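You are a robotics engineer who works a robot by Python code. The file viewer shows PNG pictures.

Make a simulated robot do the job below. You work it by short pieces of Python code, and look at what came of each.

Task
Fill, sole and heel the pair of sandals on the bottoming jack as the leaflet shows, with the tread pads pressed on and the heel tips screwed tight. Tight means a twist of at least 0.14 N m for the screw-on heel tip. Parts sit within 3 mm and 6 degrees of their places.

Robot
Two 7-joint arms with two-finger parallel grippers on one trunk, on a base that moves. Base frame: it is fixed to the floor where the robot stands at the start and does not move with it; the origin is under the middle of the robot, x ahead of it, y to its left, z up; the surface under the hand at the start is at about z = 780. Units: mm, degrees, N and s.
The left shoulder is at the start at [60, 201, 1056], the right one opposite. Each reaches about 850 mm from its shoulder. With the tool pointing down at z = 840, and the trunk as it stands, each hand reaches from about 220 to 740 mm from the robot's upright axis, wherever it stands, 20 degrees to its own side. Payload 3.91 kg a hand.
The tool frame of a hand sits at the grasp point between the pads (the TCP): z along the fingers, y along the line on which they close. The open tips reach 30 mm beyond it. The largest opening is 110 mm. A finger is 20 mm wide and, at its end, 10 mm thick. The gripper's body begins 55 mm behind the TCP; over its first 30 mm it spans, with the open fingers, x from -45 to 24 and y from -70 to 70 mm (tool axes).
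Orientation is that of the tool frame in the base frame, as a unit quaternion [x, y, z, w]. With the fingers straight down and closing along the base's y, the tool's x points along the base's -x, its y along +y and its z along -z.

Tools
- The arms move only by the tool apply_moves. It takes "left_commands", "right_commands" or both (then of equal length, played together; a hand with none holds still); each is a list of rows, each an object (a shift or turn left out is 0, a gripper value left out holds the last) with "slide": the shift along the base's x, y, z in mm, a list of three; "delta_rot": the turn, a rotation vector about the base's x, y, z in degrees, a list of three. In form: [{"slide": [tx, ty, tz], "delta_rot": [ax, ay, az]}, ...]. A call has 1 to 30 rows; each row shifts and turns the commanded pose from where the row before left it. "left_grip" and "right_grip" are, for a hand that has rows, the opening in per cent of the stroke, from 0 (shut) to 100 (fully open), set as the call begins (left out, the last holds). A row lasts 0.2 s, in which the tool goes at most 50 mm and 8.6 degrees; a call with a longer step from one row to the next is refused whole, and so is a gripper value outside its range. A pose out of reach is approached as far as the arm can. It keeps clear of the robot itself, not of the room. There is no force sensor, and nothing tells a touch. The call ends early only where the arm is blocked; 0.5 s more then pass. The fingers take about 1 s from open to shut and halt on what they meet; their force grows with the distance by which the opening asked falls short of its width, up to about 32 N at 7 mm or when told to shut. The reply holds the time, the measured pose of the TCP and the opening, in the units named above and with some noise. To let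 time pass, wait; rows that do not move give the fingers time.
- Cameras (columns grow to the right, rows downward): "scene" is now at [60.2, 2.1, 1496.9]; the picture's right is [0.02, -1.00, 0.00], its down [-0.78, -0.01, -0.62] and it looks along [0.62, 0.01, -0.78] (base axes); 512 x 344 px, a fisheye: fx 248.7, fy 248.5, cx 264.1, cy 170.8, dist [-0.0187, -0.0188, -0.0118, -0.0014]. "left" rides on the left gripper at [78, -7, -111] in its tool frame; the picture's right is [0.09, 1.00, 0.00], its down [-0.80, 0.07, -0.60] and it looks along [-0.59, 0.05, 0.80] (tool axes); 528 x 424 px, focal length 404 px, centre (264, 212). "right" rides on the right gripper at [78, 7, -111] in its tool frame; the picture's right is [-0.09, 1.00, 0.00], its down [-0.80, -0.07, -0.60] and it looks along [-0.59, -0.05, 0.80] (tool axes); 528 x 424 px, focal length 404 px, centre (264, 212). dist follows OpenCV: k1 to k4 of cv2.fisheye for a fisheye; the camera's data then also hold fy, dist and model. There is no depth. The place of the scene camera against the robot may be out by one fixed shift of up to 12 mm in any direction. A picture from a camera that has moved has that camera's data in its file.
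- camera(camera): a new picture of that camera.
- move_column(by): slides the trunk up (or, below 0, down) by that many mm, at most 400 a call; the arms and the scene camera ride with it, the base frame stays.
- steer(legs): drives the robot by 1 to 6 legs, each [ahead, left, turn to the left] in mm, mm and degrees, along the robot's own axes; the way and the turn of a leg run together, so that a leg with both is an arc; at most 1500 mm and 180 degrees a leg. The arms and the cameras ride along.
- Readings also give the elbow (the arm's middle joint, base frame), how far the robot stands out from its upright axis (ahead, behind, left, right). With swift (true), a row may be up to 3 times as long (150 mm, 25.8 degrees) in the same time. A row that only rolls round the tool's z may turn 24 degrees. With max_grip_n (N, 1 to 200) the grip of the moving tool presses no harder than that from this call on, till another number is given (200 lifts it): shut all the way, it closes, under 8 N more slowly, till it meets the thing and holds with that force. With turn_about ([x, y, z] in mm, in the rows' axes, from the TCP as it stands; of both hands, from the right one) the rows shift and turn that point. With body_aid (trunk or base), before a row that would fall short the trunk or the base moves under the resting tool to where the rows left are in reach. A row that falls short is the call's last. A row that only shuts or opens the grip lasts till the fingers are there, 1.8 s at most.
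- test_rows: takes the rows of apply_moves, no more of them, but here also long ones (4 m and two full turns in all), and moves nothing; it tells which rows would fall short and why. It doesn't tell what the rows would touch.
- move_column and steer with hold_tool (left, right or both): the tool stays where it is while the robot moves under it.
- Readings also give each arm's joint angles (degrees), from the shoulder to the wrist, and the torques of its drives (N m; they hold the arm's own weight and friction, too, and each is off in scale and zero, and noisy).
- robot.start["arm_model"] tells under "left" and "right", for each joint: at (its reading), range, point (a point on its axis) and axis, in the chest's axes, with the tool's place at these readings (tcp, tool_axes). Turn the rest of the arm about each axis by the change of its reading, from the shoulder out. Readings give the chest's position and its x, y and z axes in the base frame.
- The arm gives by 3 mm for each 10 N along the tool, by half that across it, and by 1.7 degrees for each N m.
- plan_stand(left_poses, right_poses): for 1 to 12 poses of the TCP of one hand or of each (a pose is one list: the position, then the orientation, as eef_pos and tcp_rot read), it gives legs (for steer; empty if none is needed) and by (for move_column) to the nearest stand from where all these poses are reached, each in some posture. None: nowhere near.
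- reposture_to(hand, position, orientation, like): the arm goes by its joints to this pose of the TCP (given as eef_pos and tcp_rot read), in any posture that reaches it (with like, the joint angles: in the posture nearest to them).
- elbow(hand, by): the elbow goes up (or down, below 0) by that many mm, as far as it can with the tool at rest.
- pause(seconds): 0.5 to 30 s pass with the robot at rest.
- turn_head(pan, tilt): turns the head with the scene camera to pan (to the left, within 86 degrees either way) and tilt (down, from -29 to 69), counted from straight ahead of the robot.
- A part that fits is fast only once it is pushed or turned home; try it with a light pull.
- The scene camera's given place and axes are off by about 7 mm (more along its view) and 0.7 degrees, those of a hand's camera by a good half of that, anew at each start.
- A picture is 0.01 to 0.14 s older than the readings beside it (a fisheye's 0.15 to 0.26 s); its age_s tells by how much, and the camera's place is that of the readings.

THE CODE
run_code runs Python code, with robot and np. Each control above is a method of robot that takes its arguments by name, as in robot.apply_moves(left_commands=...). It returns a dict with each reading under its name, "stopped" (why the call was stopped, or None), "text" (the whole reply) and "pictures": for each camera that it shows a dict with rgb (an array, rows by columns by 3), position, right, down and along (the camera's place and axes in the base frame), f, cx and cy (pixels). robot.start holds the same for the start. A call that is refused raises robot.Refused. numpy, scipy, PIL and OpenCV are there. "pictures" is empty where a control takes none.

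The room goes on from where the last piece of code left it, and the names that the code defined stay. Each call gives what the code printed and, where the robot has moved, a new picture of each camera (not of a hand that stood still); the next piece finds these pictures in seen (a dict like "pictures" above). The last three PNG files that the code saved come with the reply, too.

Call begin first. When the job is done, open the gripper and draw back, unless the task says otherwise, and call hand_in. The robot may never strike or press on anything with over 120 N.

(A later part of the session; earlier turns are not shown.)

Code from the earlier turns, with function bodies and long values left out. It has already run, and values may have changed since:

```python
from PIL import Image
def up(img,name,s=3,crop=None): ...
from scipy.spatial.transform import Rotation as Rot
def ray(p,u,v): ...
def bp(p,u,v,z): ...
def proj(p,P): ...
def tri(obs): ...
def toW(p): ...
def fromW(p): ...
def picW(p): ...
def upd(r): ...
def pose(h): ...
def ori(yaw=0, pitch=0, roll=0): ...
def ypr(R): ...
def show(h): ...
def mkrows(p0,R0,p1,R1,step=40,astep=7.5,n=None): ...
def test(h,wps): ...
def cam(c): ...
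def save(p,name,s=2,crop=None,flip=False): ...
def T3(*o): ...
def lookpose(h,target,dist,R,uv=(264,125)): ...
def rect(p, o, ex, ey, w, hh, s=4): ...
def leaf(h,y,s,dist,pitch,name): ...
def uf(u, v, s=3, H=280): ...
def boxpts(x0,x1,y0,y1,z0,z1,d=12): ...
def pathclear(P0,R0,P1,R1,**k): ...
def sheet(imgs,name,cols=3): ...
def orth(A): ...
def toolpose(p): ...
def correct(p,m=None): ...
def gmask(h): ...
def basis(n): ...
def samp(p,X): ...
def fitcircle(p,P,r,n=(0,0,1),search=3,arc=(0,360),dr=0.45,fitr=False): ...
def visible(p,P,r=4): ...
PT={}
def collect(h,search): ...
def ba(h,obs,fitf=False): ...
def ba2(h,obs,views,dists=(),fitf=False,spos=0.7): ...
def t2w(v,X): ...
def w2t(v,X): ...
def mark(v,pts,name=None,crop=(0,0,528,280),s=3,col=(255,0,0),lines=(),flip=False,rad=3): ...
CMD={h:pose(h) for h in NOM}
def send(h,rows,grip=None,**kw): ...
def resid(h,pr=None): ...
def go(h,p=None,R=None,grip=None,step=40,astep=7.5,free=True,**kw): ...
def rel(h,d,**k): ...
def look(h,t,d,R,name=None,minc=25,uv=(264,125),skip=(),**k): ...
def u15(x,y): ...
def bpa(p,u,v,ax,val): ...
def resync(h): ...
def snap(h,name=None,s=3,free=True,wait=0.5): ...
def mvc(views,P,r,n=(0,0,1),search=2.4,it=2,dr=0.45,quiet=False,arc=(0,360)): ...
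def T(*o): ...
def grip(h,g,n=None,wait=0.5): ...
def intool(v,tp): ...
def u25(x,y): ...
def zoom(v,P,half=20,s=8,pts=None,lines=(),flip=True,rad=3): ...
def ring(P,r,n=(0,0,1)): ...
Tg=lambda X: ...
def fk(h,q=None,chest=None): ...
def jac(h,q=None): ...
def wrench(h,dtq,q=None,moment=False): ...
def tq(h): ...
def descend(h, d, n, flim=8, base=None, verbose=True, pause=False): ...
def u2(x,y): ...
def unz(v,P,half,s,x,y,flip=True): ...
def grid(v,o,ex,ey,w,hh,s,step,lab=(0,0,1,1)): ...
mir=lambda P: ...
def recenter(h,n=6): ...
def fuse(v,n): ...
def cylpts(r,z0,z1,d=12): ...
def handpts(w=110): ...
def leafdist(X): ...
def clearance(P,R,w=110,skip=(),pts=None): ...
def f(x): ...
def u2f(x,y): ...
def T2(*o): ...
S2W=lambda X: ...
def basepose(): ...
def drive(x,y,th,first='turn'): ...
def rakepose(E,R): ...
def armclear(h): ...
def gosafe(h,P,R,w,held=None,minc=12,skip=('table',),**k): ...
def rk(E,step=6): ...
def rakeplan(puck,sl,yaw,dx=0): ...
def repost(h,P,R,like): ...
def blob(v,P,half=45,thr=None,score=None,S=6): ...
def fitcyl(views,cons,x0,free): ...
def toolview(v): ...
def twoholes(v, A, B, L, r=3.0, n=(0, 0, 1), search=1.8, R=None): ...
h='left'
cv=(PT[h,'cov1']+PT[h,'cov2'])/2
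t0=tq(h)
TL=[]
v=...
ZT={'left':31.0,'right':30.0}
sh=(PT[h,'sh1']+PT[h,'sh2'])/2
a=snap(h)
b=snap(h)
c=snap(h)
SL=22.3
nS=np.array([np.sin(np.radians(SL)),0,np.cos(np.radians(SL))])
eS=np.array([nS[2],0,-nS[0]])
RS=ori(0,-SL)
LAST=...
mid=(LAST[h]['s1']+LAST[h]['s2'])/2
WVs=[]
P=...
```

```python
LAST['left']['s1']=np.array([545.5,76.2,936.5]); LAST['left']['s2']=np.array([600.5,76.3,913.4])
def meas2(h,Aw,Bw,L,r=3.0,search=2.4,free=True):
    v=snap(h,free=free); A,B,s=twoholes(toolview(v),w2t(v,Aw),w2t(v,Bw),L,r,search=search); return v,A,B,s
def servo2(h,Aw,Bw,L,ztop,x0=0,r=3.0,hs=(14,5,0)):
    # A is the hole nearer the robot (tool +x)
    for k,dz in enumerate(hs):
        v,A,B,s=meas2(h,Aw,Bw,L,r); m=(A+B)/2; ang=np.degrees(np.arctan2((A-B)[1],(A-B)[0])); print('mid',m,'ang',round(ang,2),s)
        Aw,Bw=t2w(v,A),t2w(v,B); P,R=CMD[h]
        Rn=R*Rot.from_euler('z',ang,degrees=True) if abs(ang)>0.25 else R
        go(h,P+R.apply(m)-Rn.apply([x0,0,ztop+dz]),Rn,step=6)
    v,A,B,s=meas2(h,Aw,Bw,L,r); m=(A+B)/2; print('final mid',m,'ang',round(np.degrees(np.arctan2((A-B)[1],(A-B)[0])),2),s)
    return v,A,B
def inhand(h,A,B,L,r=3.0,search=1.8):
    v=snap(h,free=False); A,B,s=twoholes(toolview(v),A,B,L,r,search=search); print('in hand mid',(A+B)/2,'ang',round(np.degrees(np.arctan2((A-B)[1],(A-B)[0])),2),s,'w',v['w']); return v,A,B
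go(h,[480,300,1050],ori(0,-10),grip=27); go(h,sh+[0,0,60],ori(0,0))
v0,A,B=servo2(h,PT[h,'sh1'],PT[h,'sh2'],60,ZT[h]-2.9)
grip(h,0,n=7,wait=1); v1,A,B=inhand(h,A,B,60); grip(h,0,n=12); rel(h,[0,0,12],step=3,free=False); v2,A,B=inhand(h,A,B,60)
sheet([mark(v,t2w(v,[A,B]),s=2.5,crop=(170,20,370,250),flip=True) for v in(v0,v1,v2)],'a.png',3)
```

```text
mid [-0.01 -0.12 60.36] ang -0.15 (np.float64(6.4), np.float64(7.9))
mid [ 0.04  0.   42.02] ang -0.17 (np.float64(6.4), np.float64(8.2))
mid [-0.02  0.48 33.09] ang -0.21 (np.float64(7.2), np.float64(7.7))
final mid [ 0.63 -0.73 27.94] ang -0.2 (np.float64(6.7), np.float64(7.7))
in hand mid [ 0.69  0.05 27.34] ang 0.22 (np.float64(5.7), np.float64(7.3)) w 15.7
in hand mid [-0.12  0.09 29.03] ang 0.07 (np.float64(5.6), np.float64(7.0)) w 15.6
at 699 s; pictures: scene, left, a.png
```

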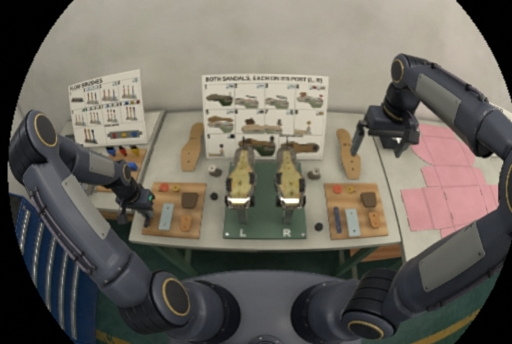

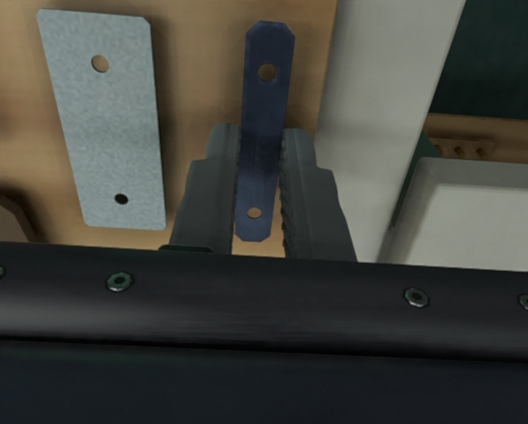

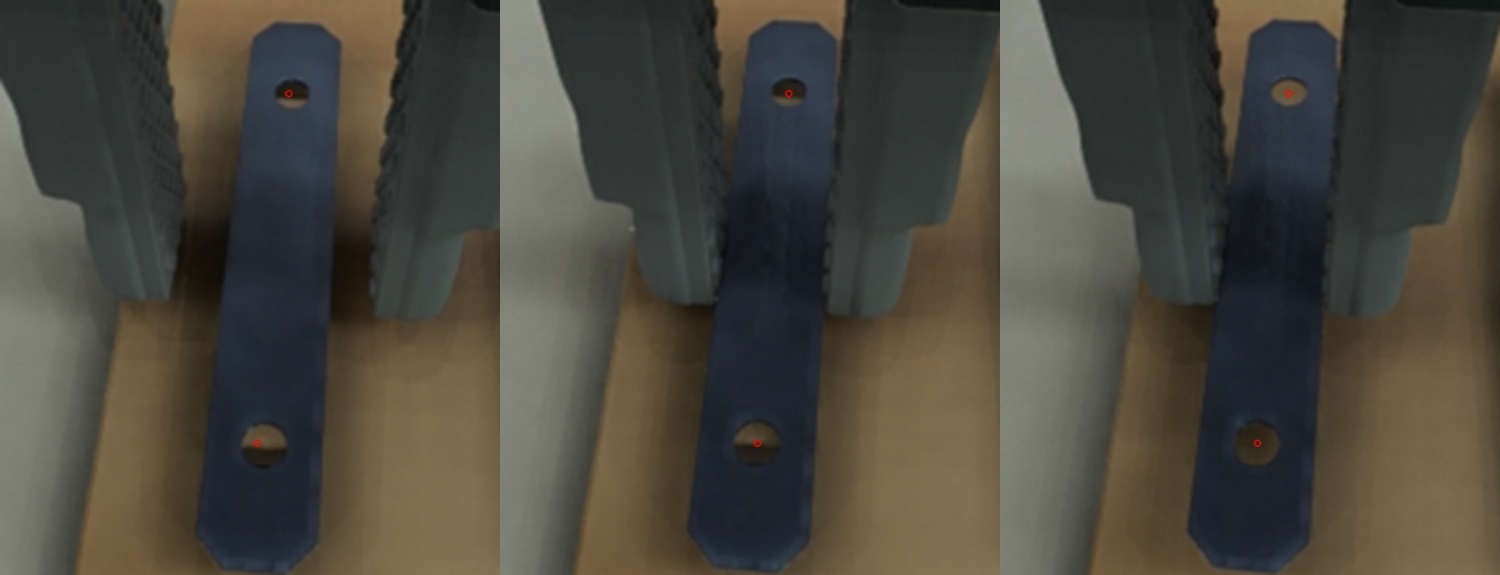

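```python
A_,B_=A.copy(),B.copy()
def placepose(A,B,Aw,Bw,n):
    # tool pose that puts tool points A,B on Aw,Bw with the tool's z along -n
    ex=(Aw-Bw); ex=ex-n*(ex@n); ex/=np.linalg.norm(ex); Mw=np.c_[ex,np.cross(-n,ex),-n]
    tx=(A-B)*[1,1,0]; tx/=np.linalg.norm(tx); Mt=np.c_[tx,np.cross([0,0,1.],tx),[0,0,1.]]
    R=Rot.from_matrix(Mw@Mt.T); return (Aw+Bw)/2-R.apply((A+B)/2),R
Lh=LAST[h]; P0,R0=placepose(A,B,Lh['s1'],Lh['s2'],nS); print(P0,ypr(R0))
go(h,[450,370,1020],free=False); go(h,P0+nS*70+[0,14,0],R0,free=False,astep=5); snap(h)
go(h,P0+nS*25+[0,14,0],step=12); snap(h); go(h,P0+nS*5+[0,14,0],step=6); v=snap(h); print(recenter(h,3))
c,_,s=fitcircle(v,Lh['s1']-nS*1.2,2.45,nS,search=2.4); print(c+nS*1.2-Lh['s1'],s,v['res'])
v3,A,B=inhand(h,A,B,60)
sheet([mark(v,t2w(v,[A,B]),s=2.5,crop=(140,20,370,250),flip=True),zoom(v,c,half=24,s=12,lines=[ring(c,2.45,nS)])],'a.png',2)
```

```text
[583.9   76.16 951.86] [  0.18 -22.3    0.07]
[-0.48  0.68  0.19 -0.07 -0.31 -0.14]
[ 1.12  0.07 -0.46] 6.743387848834556 [-0.67  0.51  0.2  -0.06 -0.04  0.06]
in hand mid [ 0.61  0.08 27.06] ang 0.05 (np.float64(6.5), np.float64(6.9)) w 15.6
at 709 s; pictures: scene, left, a.png
```

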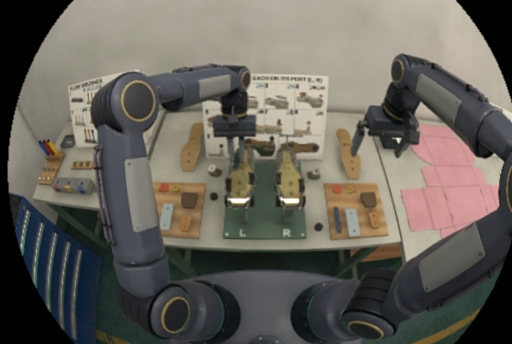

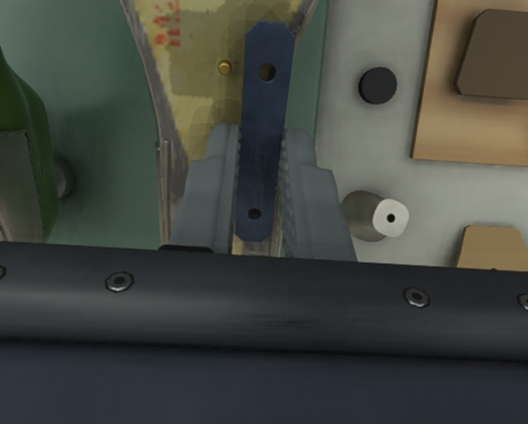

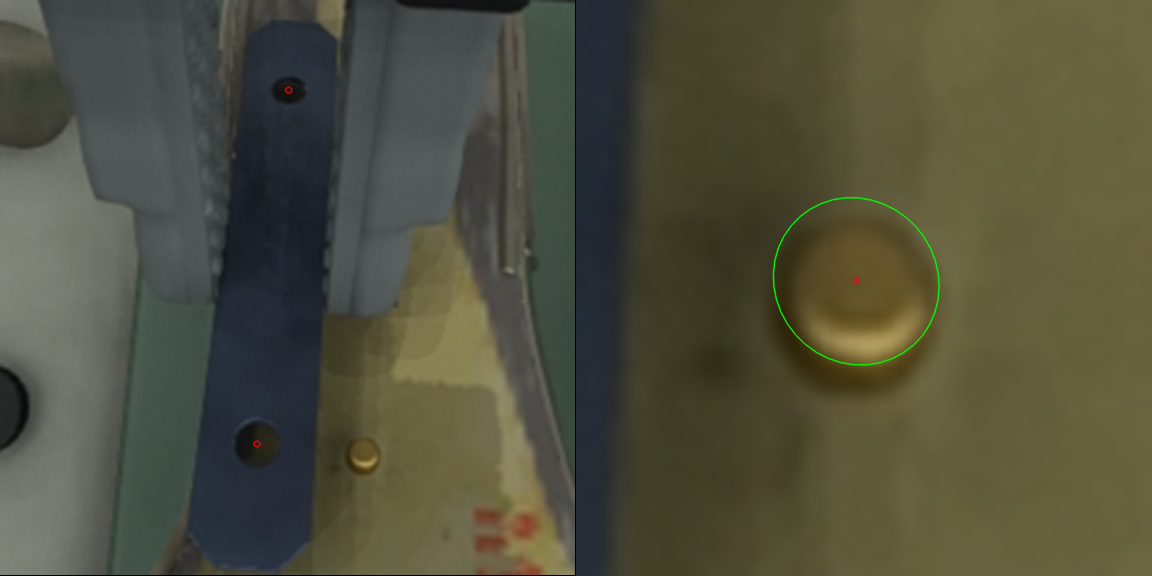

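```python
P0=P0+eS*1.0
go(h,P0+nS*5,step=5,free=False); go(h,P0+nS*1.5,step=3,free=False); v=snap(h,free=False); print(v['res'])
def holesview(v,A,B,name='a.png',half=20,s=12):
    sheet([zoom(v,t2w(v,X),half=half,s=s) for X in(A,B)],name,2)
holesview(v,A,B)
```

```text
[ 0.96  0.07  0.63 -0.    0.08  0.03]
at 711 s; pictures: scene, left, a.png
```

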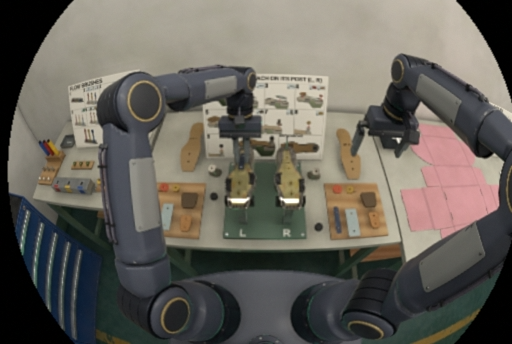

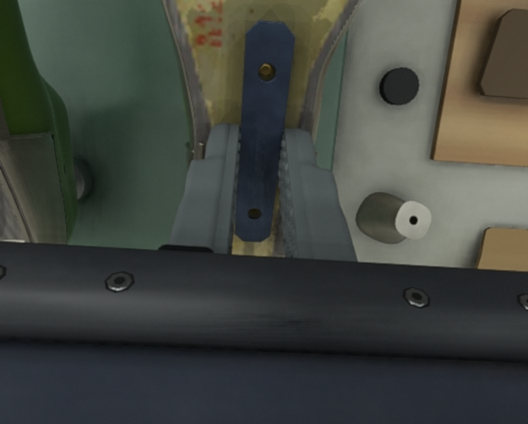

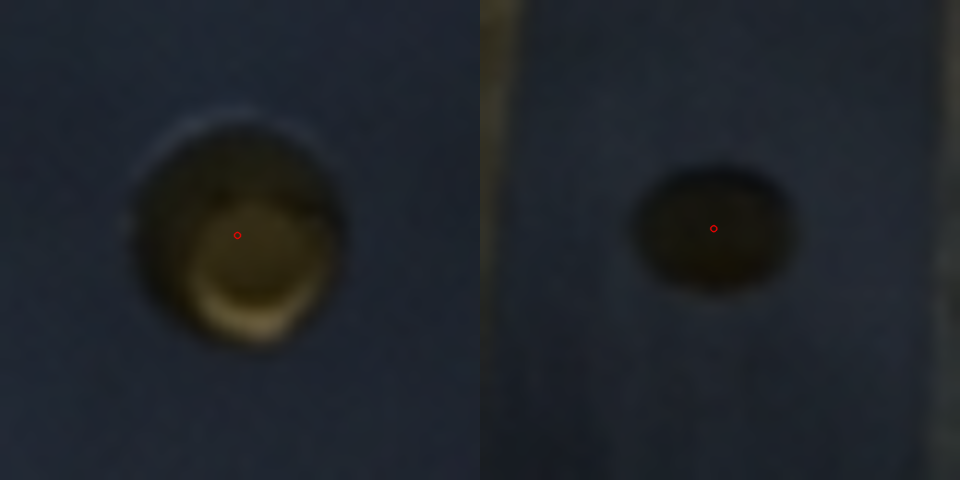

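```python
t0=tq(h); rel(h,eS*0.4+[0,-0.45,0]-nS*1.5,free=False); ok=descend(h,-nS*1.0,5,flim=3.5,base=t0)
v=snap(h,free=False); print(v['res'],(CMD[h][0]-P0)@nS); holesview(v,A,B)
```

```text
[584.82  75.71 950.4 ] res [-0.42  1.81  0.2 ] F [-0.2 -0.1  0.1]
[584.44  75.71 949.47] res [-0.41  0.56 -0.57] F [ 0.2 -0.4  2.9]
[584.06  75.71 948.55] res [0.08 0.31 0.45] F [2.9 0.6 6.7]
[ 0.41 -0.1   0.65  0.06  0.47 -0.08] -3.0000000000001545
at 714 s; pictures: scene, a.png
```

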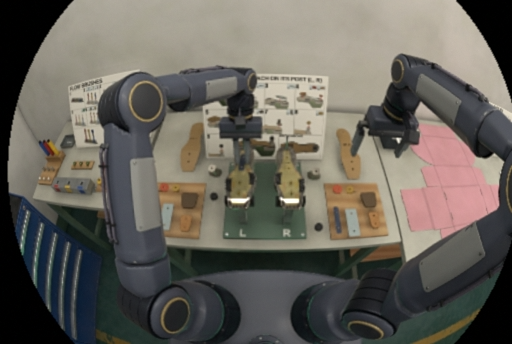

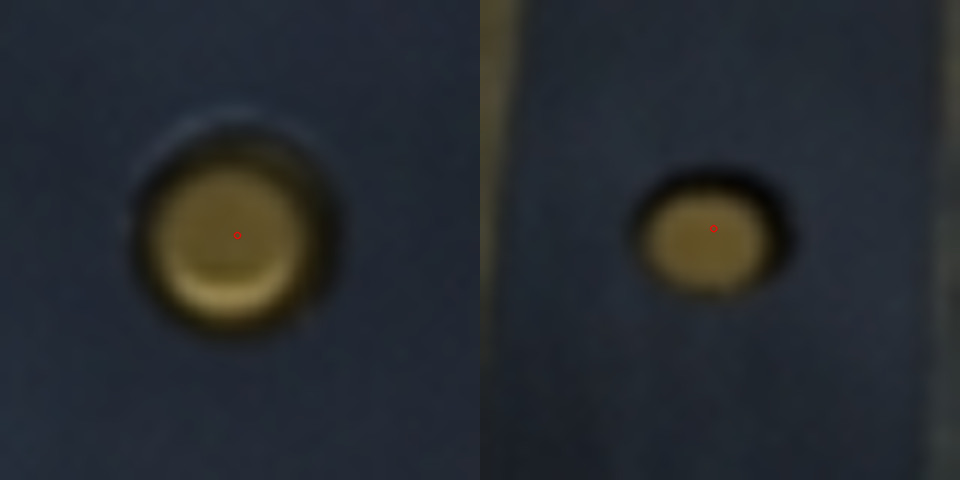

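```python
rel(h,nS*0.8,free=False); grip(h,24,n=200); v1=snap(h,free=False); rel(h,nS*30,step=8); v2=snap(h)
A2,B2,s=twoholes(v2,Lh['s1']-nS*1.5,Lh['s2']-nS*1.5,60,n=nS); print(A2,B2,s,(A2-Lh['s1'])@nS)
sheet([zoom(v1,t2w(v1,A),half=20,s=10),zoom(v1,t2w(v1,B),half=20,s=10),mark(v2,[],s=2,crop=(165,20,365,220),flip=True)],'a.png',3)
```

```text
[545.87  76.92 929.87] [601.38  76.74 907.1 ] (np.float64(6.1), np.float64(6.1)) -5.991465920596459
at 718 s; pictures: scene, left, a.png
```

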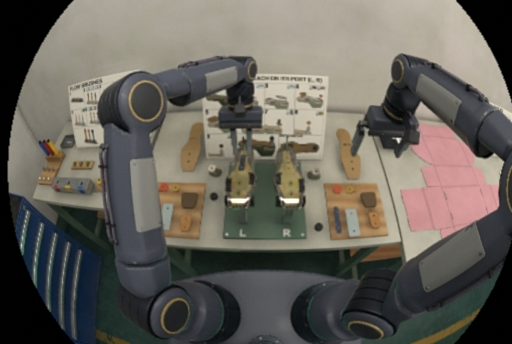

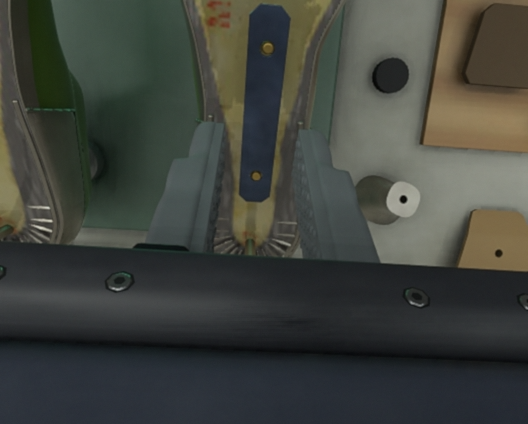

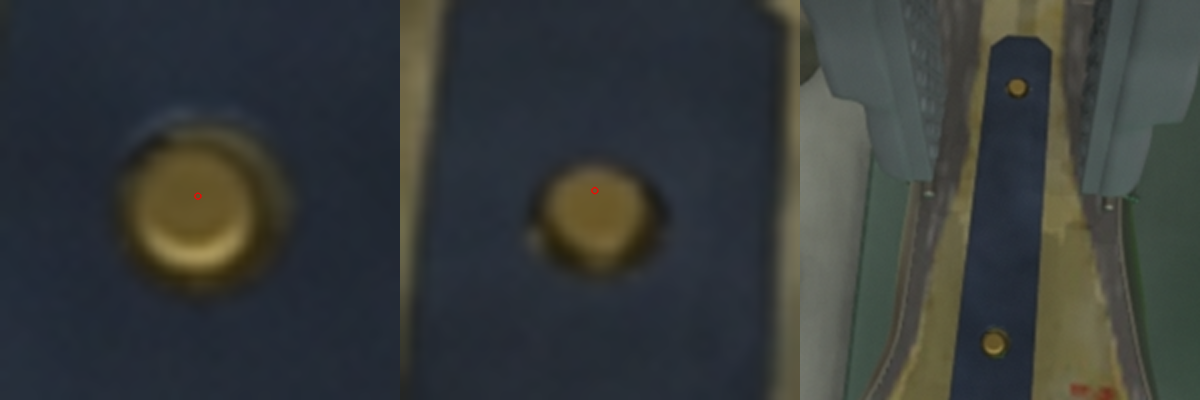

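```python
rel(h,nS*50); go(h,[480,300,1050],ori(0,-10),grip=46); cv=(PT[h,'cov1']+PT[h,'cov2'])/2; go(h,cv+[0,0,75],ori(0,0)); v=snap(h)
g=grid(v,cv+[-60,30,0],[1,0,0],[0,-1,0],120,60,8,10,(-60,30,1,-1))
v0,A,B=servo2(h,PT[h,'cov1'],PT[h,'cov2'],60,ZT[h]-3.8)
grip(h,0,n=7,wait=1); v1,A,B=inhand(h,A,B,60); grip(h,0,n=10); rel(h,[0,0,12],step=3,free=False); v2,A2,B2=inhand(h,A,B,60)
sheet([mark(v,t2w(v,[A,B]),s=2.5,crop=(160,10,380,260),flip=True) for v in(v0,v1,v2)],'a.png',3); Image.fromarray(g).save('b.png')
```

```text
mid [-0.34  0.95 76.35] ang -0.04 (np.float64(9.4), np.float64(12.3))
mid [ 0.54 -0.09 40.61] ang -0.06 (np.float64(9.6), np.float64(12.4))
mid [-0.14 -0.36 32.75] ang -0.07 (np.float64(9.1), np.float64(11.7))
final mid [-0.34 -0.56 27.08] ang -0.07 (np.float64(9.2), np.float64(12.1))
in hand mid [ 0.04  0.05 26.15] ang -0.11 (np.float64(10.5), np.float64(11.9)) w 37.5
in hand mid [ 0.15  0.04 26.02] ang -0.07 (np.float64(12.4), np.float64(10.1)) w 37.5
at 734 s; pictures: scene, left, a.png, b.png
```

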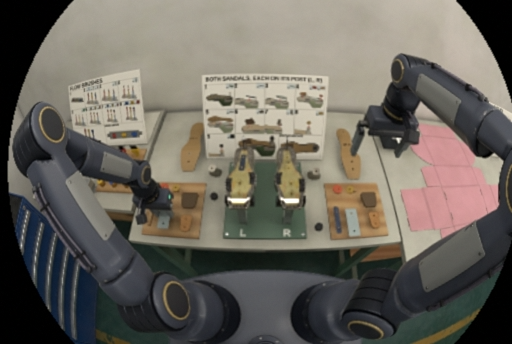

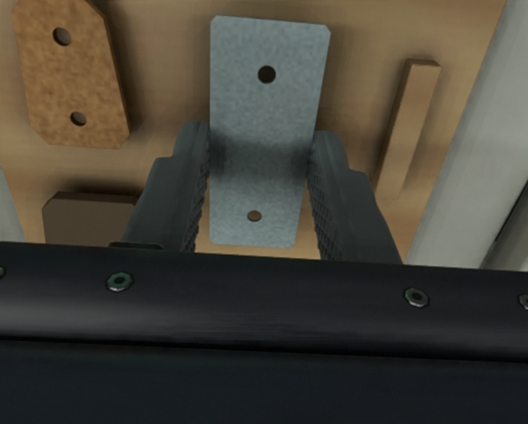

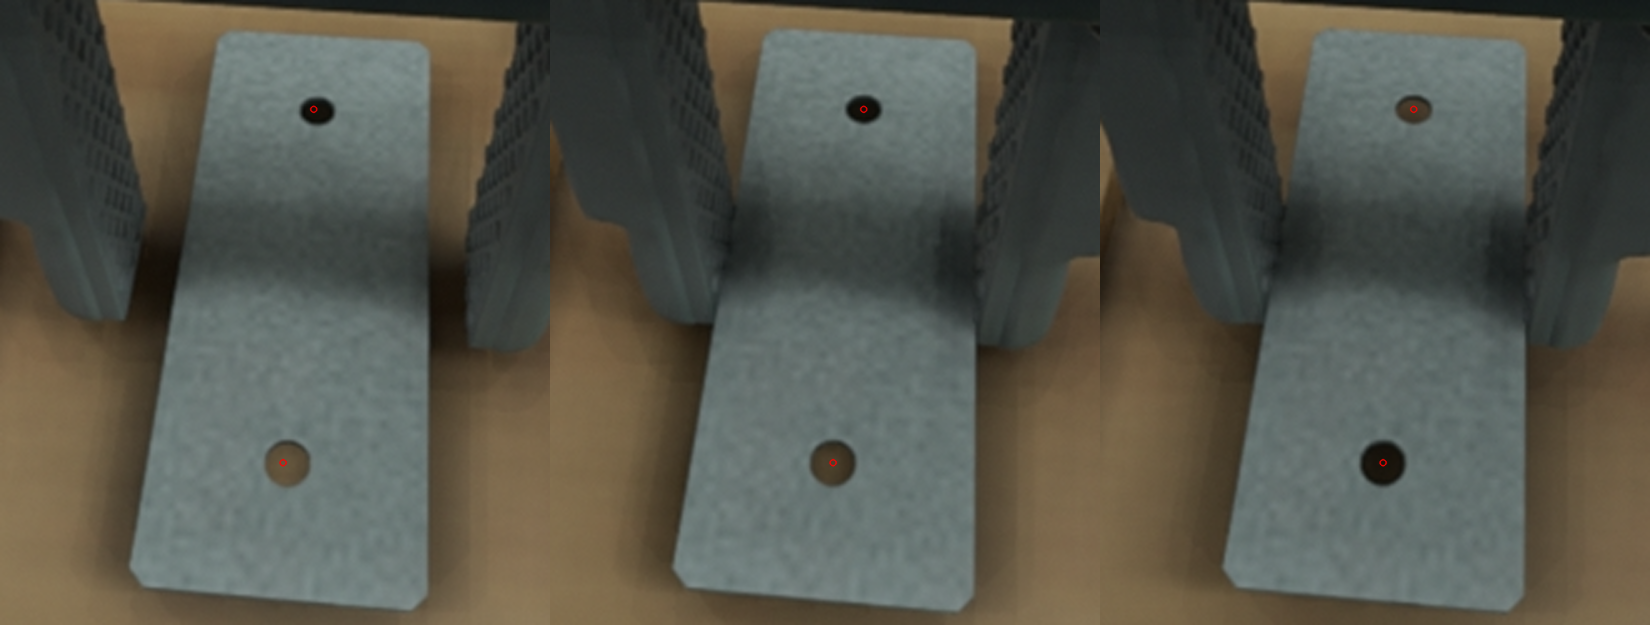

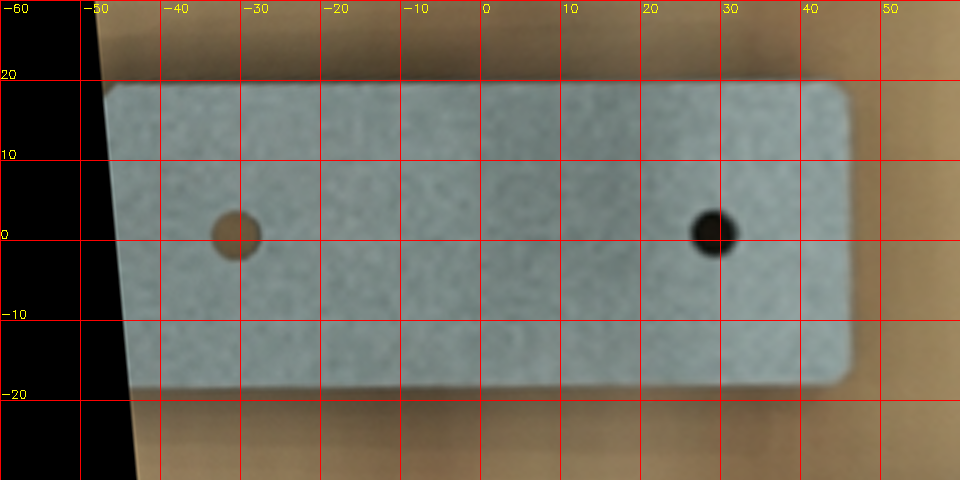

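```python
rel(h,[0,0,-8],step=3,free=False); descend(h,[0,0,-1.3],3,flim=3); grip(h,42,n=200); rel(h,[0,0,6],step=3)
v,A,B,s=meas2(h,PT[h,'cov1'],PT[h,'cov2'],60); m=(A+B)/2; print(m)
go(h,CMD[h][0]+CMD[h][1].apply(m-[0,0,28.6]),step=3); v,A,B,s=meas2(h,PT[h,'cov1'],PT[h,'cov2'],60); print((A+B)/2)
grip(h,0,n=7,wait=1); v1,A,B=inhand(h,A,B,60); grip(h,0,n=10); rel(h,[0,0,12],step=3,free=False); v2,A,B=inhand(h,A,B,60)
```

```text
[451.29 326.54 827.06] res [ 0.56  0.34 -1.66] F [-0.1  0.1  0.1]
[451.29 326.54 825.76] res [-0.25 -0.1  -0.96] F [ 0.2  0.2 -1. ]
[451.29 326.54 824.46] res [ 0.72 -0.37 -0.06] F [ 0.3  0.3 -0.7]
[-0.78  0.32 31.98]
[-0.17  0.1  28.97]
in hand mid [ 0.66  0.03 28.28] ang -0.09 (np.float64(9.9), np.float64(12.1)) w 37.5
in hand mid [ 0.83  0.01 28.04] ang -0.07 (np.float64(12.8), np.float64(10.2)) w 37.5
at 746 s; pictures: scene
```

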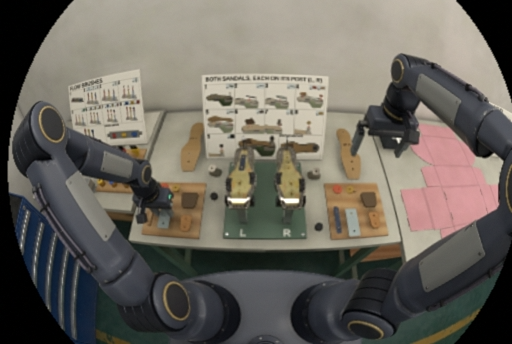

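```python
Lh['s1']=Lh['s1']+eS*0.9; Lh['s2']=Lh['s2']+eS*0.9
def pinflat(v,P,n,search=1.8):
    # flat top of a waist pin: silhouette of the bright brass against the dark shank
    c,_,s=fitcircle(v,P-n*0.8,2.3,n,search=search); return c+n*0.8,s
th=np.array([0,0,2.0]); P0,R0=placepose(A+th,B+th,Lh['s1'],Lh['s2'],nS); print(P0,ypr(R0))
go(h,[450,330,1020],free=False); go(h,P0+nS*70+[0,26,0],R0,free=False,astep=5); snap(h)
go(h,P0+nS*25+[0,26,0],step=12); snap(h); go(h,P0+nS*6+[0,26,0],step=6); v=snap(h); print(recenter(h,3))
c,s=pinflat(v,Lh['s1'],nS); dd=c-Lh['s1']; print(dd,s,v['res'])
z0=zoom(v,c,half=20,s=12,lines=[ring(c,2.3,nS)])
go(h,P0+nS*6+dd,step=6,free=False); go(h,P0+nS*1.2+dd,step=3,free=False); v=snap(h,free=False); print(v['res'])
sheet([z0]+[zoom(v,t2w(v,X),half=20,s=12) for X in(A,B)],'a.png',3)
```

```text
[586.    76.24 952.09] [  0.03 -22.3    0.01]
[ 0.13  0.07  0.3  -0.23  0.13 -0.02]
[-0.31 -0.4   0.13] 9.518030267786713 [ 0.15  0.51 -0.76  0.01  0.03 -0.03]
[-0.44 -0.25 -0.85  0.05  0.07 -0.09]
at 756 s; pictures: scene, left, a.png
```

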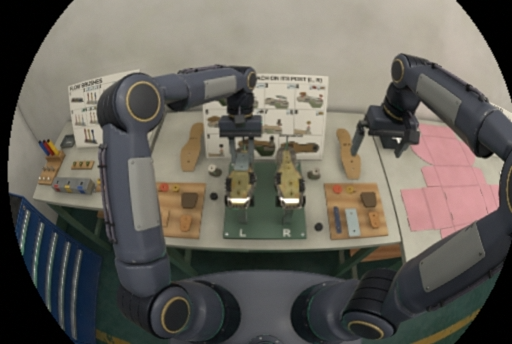

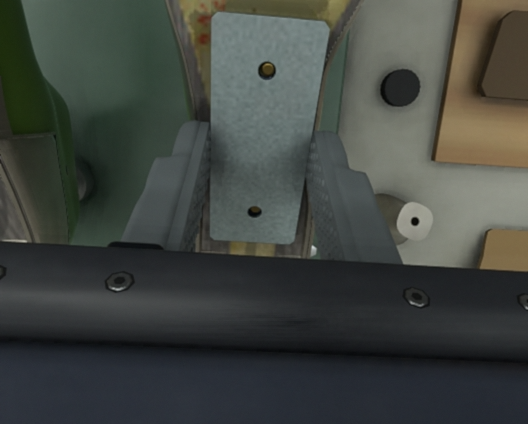

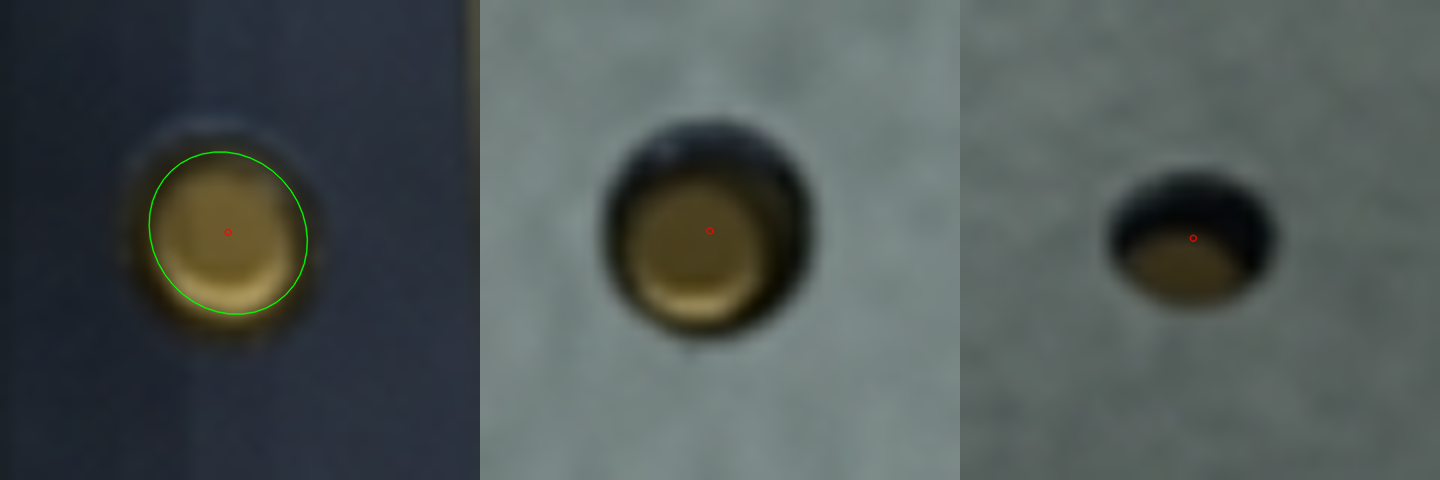

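```python
t0=tq(h); rel(h,eS*0.3+[0,0.4,0]-nS*1.2,free=False); ok=descend(h,-nS*1.0,5,flim=3,base=t0)
v=snap(h,free=False); print(v['res'],(CMD[h][0]-P0)@nS)
ims=[zoom(v,t2w(v,X),half=20,s=10) for X in(A,B)]
rel(h,nS*0.6,free=False); grip(h,43,n=200); v1=snap(h,free=False); rel(h,nS*30,step=8); v2=snap(h)
sheet(ims+[zoom(v1,t2w(v1,X),half=20,s=10) for X in(A,B)]+[mark(v2,[],s=2,crop=(165,20,365,220),flip=True)],'a.png',4)
```

```text
[585.59  76.24 951.17] res [0.15 0.88 0.13] F [ 0.2 -0.1  1.6]
[585.21  76.24 950.25] res [-0.08  0.68  0.85] F [1.5 0.4 2.1]
[584.83  76.24 949.32] res [1.06 0.71 1.18] F [0.2 1.  4.1]
[ 0.55  0.01  1.15  0.03  0.26 -0.08] -2.999999999999965
at 763 s; pictures: scene, left, a.png
```

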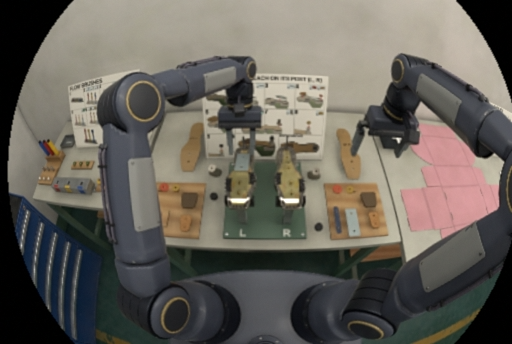

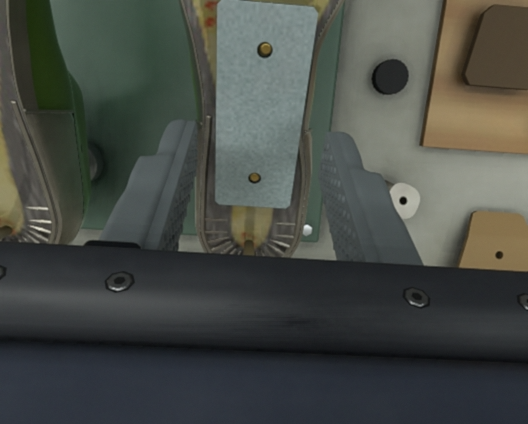

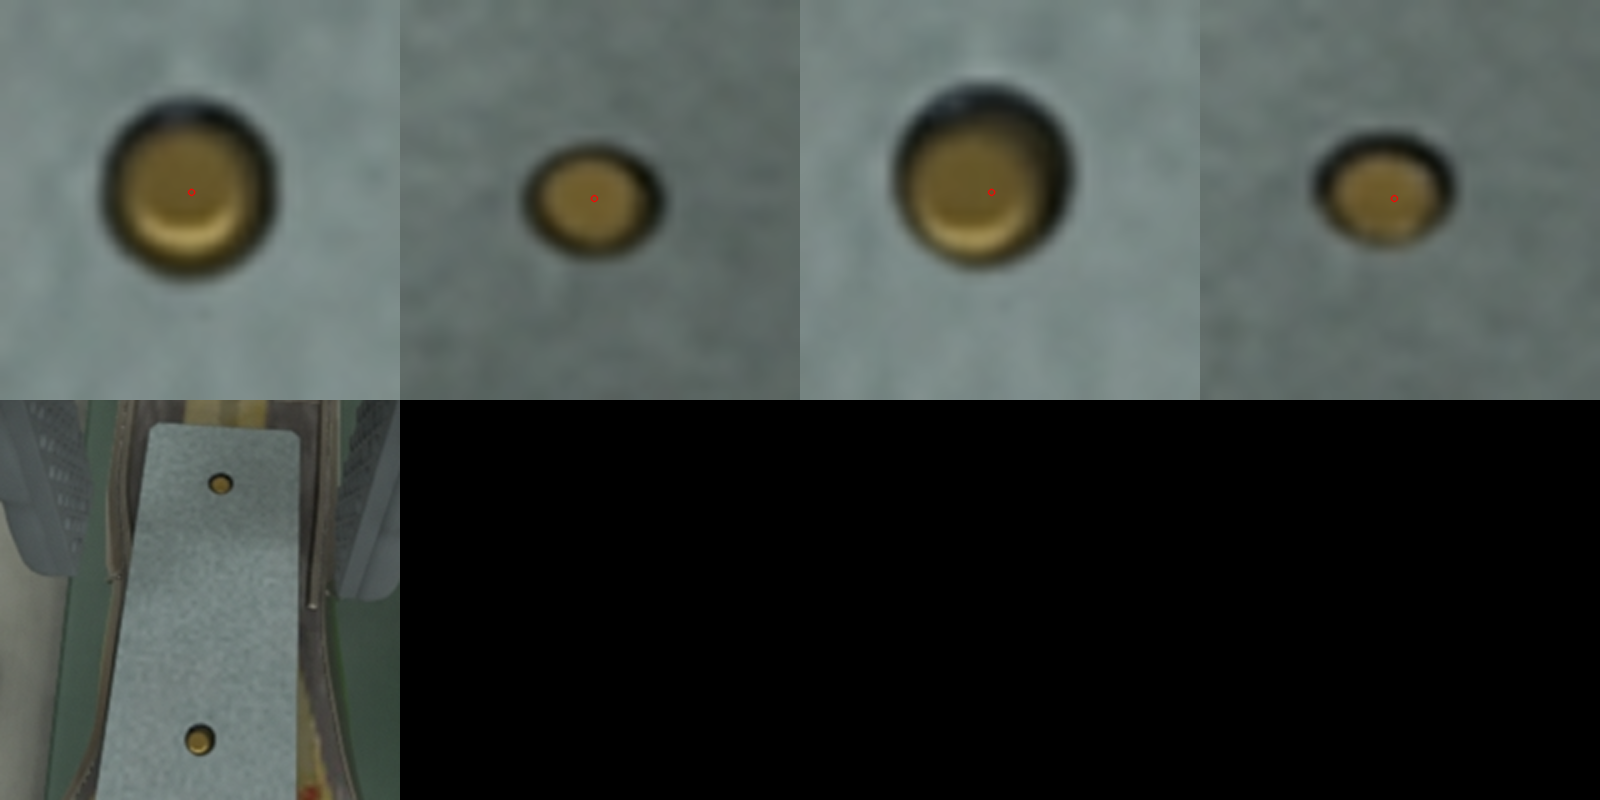

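```python
rel('left',nS*50)
show('left'); show('right')
```

```text
left pos [ 615.07   76.78 1023.2 ] ypr [  0.1  -22.57  -0.26] w 47.6 q [-15.3, 52.5, 7.0, 56.9, -14.8, 99.1, 26.2]
right pos [ 499.25 -251.73 1089.5 ] ypr [-0.38  0.13  0.09] w 110.0 q [-50.4, 10.3, -52.3, 100.0, -12.3, 73.2, 2.7]
at 764 s; pictures: scene, left
```

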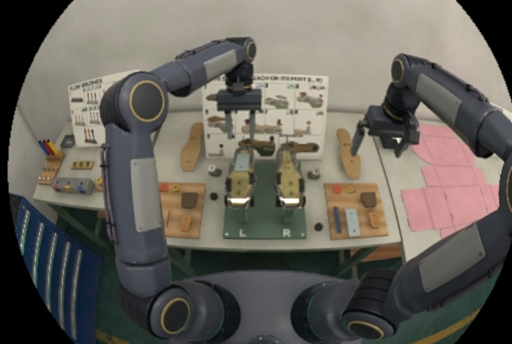

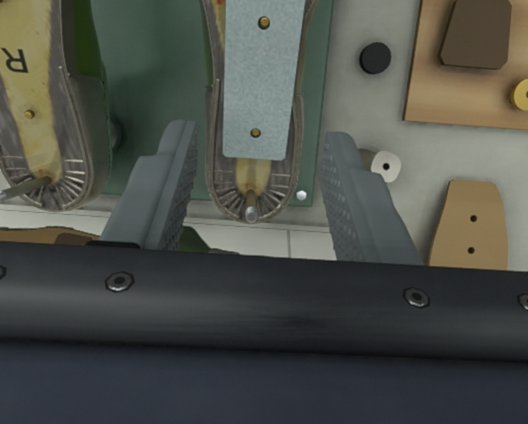

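```python
h='left'
R0=ori(0,0)
print(gosafe(h,np.array([560,77,1050.]),R0,48))
print(gosafe(h,np.array([469,77,1015.]),R0,60,grip=60))
va=snap(h)
go(h,np.array([469,100,1010.]),R0); vb=snap(h)
go(h,np.array([469,54,1010.]),R0); vc=snap(h)
fp=[Lh['f1'],Lh['f2'],Lh['f1']-[0,0,12],Lh['f2']-[0,0,12]]
sheet([mark(v,fp,s=2,flip=True) for v in(va,vb,vc)],'a.png',2)
sheet([zoom(v,P,half=24,s=8,pts=fp) for P in fp[:2] for v in(va,vb,vc)],'b.png',3)
```

```text
((30.2, 'lastL'), (99, ''))
((23.0, 'lastL'), (99, ''))
at 769 s; pictures: scene, left, b.png
```

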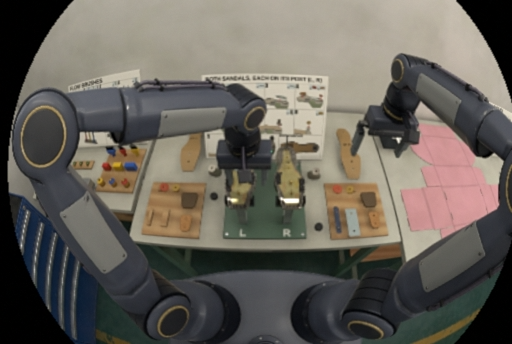

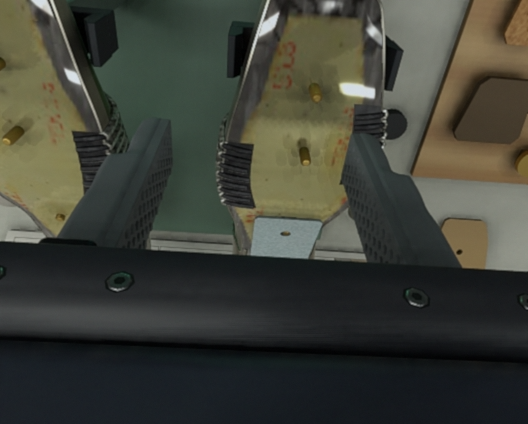

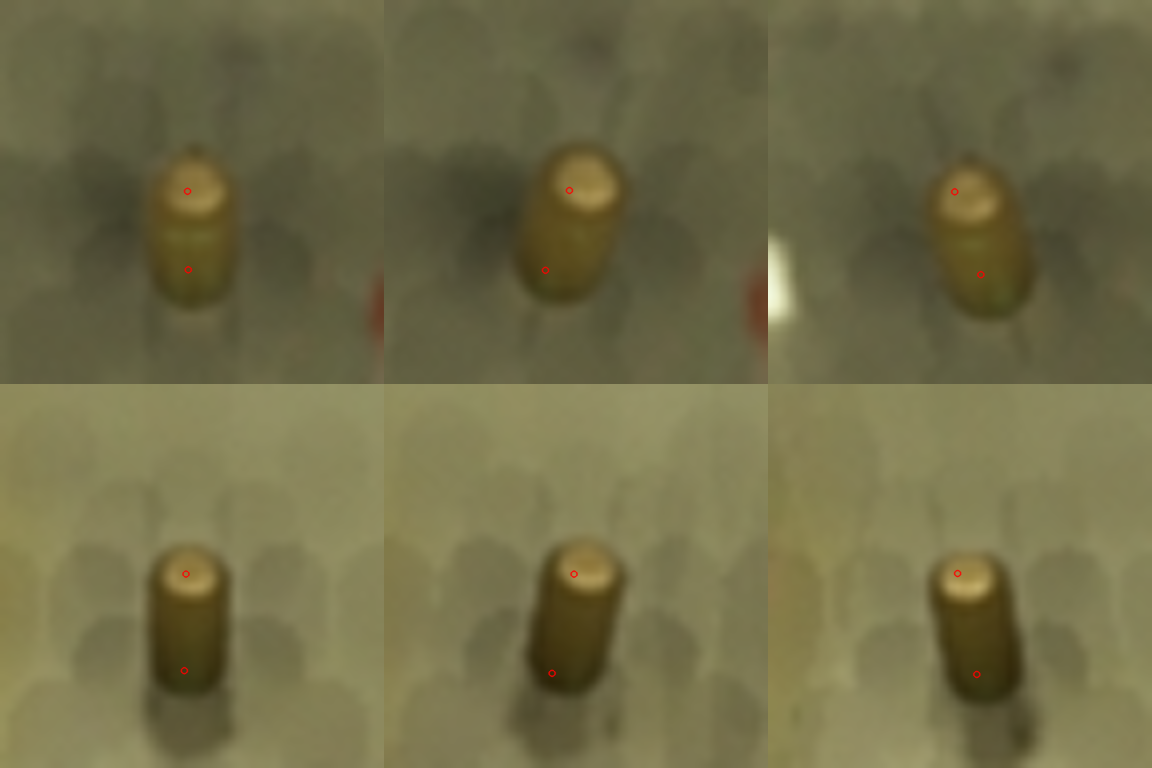

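```python
for k in('f1','f2'):
    P=mvc([va,vb,vc],Lh[k]+[0,-.5,0],1.7,search=1.2,dr=0.3)
    for v in(va,vb,vc): print('  ',fitcircle(v,Lh[k]+[0,-.5,0],1.7,search=1.2,dr=.3,fitr=True))
def pintop(v,P,r=1.65,n=(0,0,1),search=1.5):
    c,_,s=fitcircle(v,P,r,n,search=search,dr=.3); return c,s
print(gosafe(h,np.array([469,160,1030.]),R0,60))
print(gosafe(h,np.array([432.5,255.5,980.]),R0,60,grip=70))
vd=look(h,np.array([432.5,255.5,800.]),200,R0,minc=10)
show(h)
c1,c2k=PT['left','cork1'],PT['left','cork2']
mark(vd,[c1,c2k],'a.png',flip=True,s=2)
Image.fromarray(grid(vd,(480,300,800.1),(0,-1,0),(-1,0,0),90,100,8,10,lab=(300,480,-1,-1))).save('b.png')
```

```text
[454.78  76.3  961.35] [0.5, 0.5, 0.4]
   (array([454.42,  76.57, 961.5 ]), np.float64(1.3435400784696698), np.float64(7.06015465894729))
   (array([454.74,  76.15, 961.5 ]), np.float64(1.3585233679434168), np.float64(8.018952642295554))
   (array([454.01,  76.22, 961.5 ]), np.float64(1.3405933942966213), np.float64(7.297133645992974))
[483.46  76.56 963.61] [0.1, 0.4, 0.4]
   (array([484.64,  76.96, 961.5 ]), np.float64(1.726557730611737), np.float64(7.180301302452402))
   (array([485.  ,  76.27, 961.5 ]), np.float64(1.610988763904174), np.float64(7.232776058493627))
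   (array([483.9 ,  76.38, 961.5 ]), np.float64(1.3196551826639036), np.float64(8.509282430501361))
((18.0, 'lastL'), (99, ''))
((34.7, 'lastL'), (99, ''))
left pos [429.05 255.19 871.3 ] ypr [ 0.32 -0.11  0.02] w 77.1 q [-1.4, 22.6, -10.2, 130.1, -34.4, 29.3, 22.6]
at 773 s; pictures: scene, left, a.png, b.png
```

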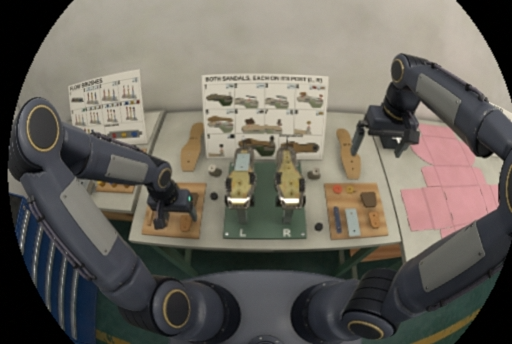

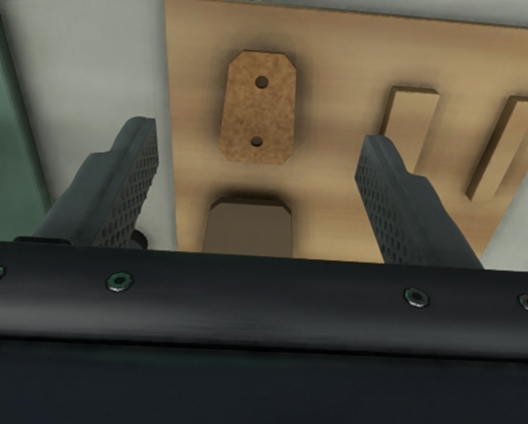

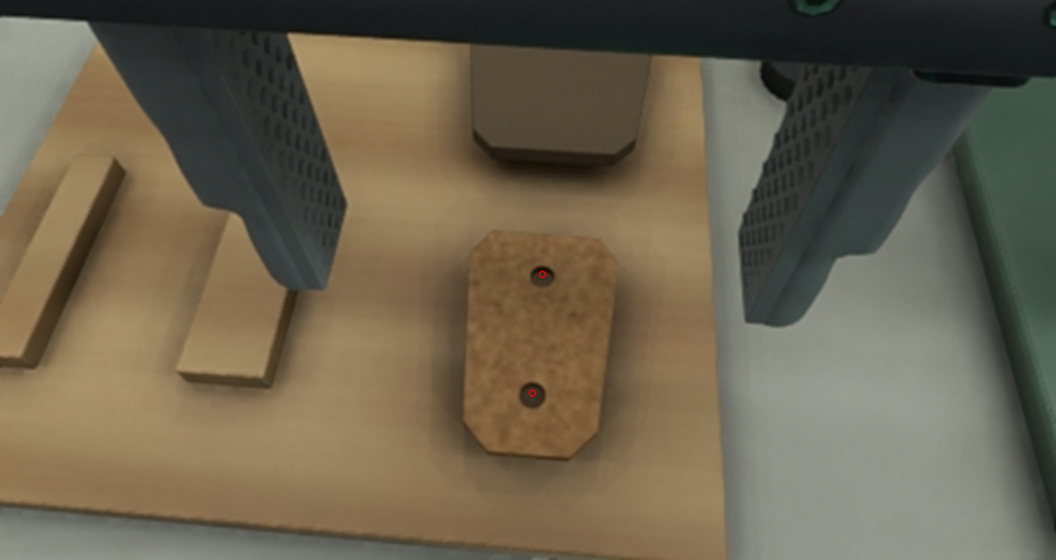

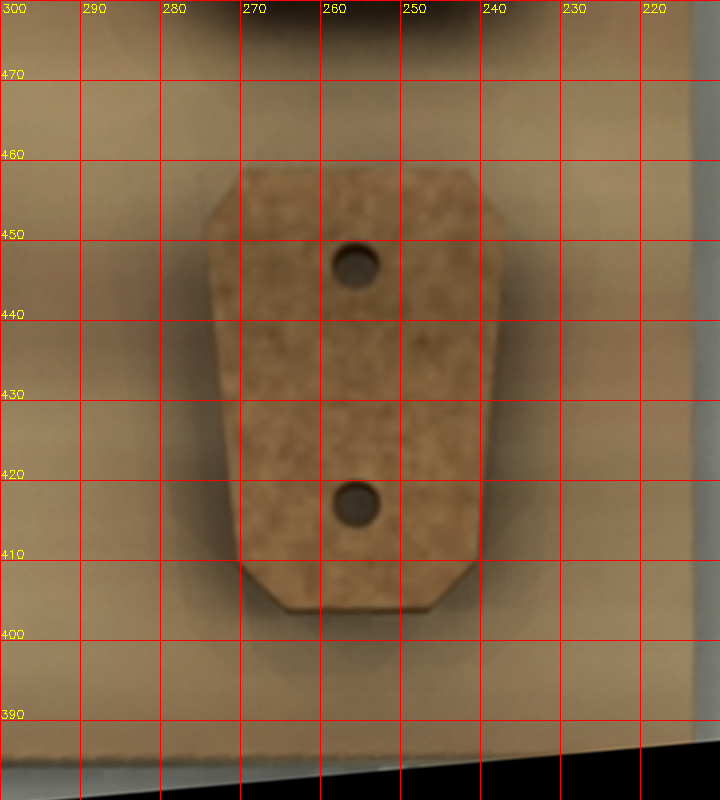

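```python
Lh['f1']=np.array([454.4,76.3,961.5]); Lh['f2']=np.array([484.4,76.45,961.5])
grip(h,45)
v,A,B=servo2(h,c1,c2k,30,ZT[h]-4.4,hs=(16,6,0))
mark(v,[t2w(v,A),t2w(v,B)],'a.png',flip=True,s=2)
print(grip(h,0,n=7,wait=1)); print(grip(h,0,n=10,wait=.5))
v,A,B=inhand(h,A,B,30)
rel(h,[0,0,15],step=8)
v,A,B=inhand(h,A,B,30)
mark(v,[t2w(v,A),t2w(v,B)],'b.png',flip=True,s=2)
```

```text
mid [-3.63 -0.11 72.29] ang 0.14 (np.float64(9.1), np.float64(8.3))
mid [-1.06  0.98 42.99] ang 0.1 (np.float64(9.7), np.float64(8.4))
mid [ 0.86 -0.19 31.84] ang 0.05 (np.float64(8.8), np.float64(7.4))
final mid [-0.38 -0.19 27.44] ang 0.07 (np.float64(9.6), np.float64(8.3))
35.3
35.3
in hand mid [-0.32  0.15 26.49] ang 0.43 (np.float64(9.6), np.float64(8.8)) w 35.3
in hand mid [-0.42  0.15 26.64] ang 0.46 (np.float64(9.5), np.float64(7.6)) w 35.3
at 784 s; pictures: scene, left, a.png, b.png
```

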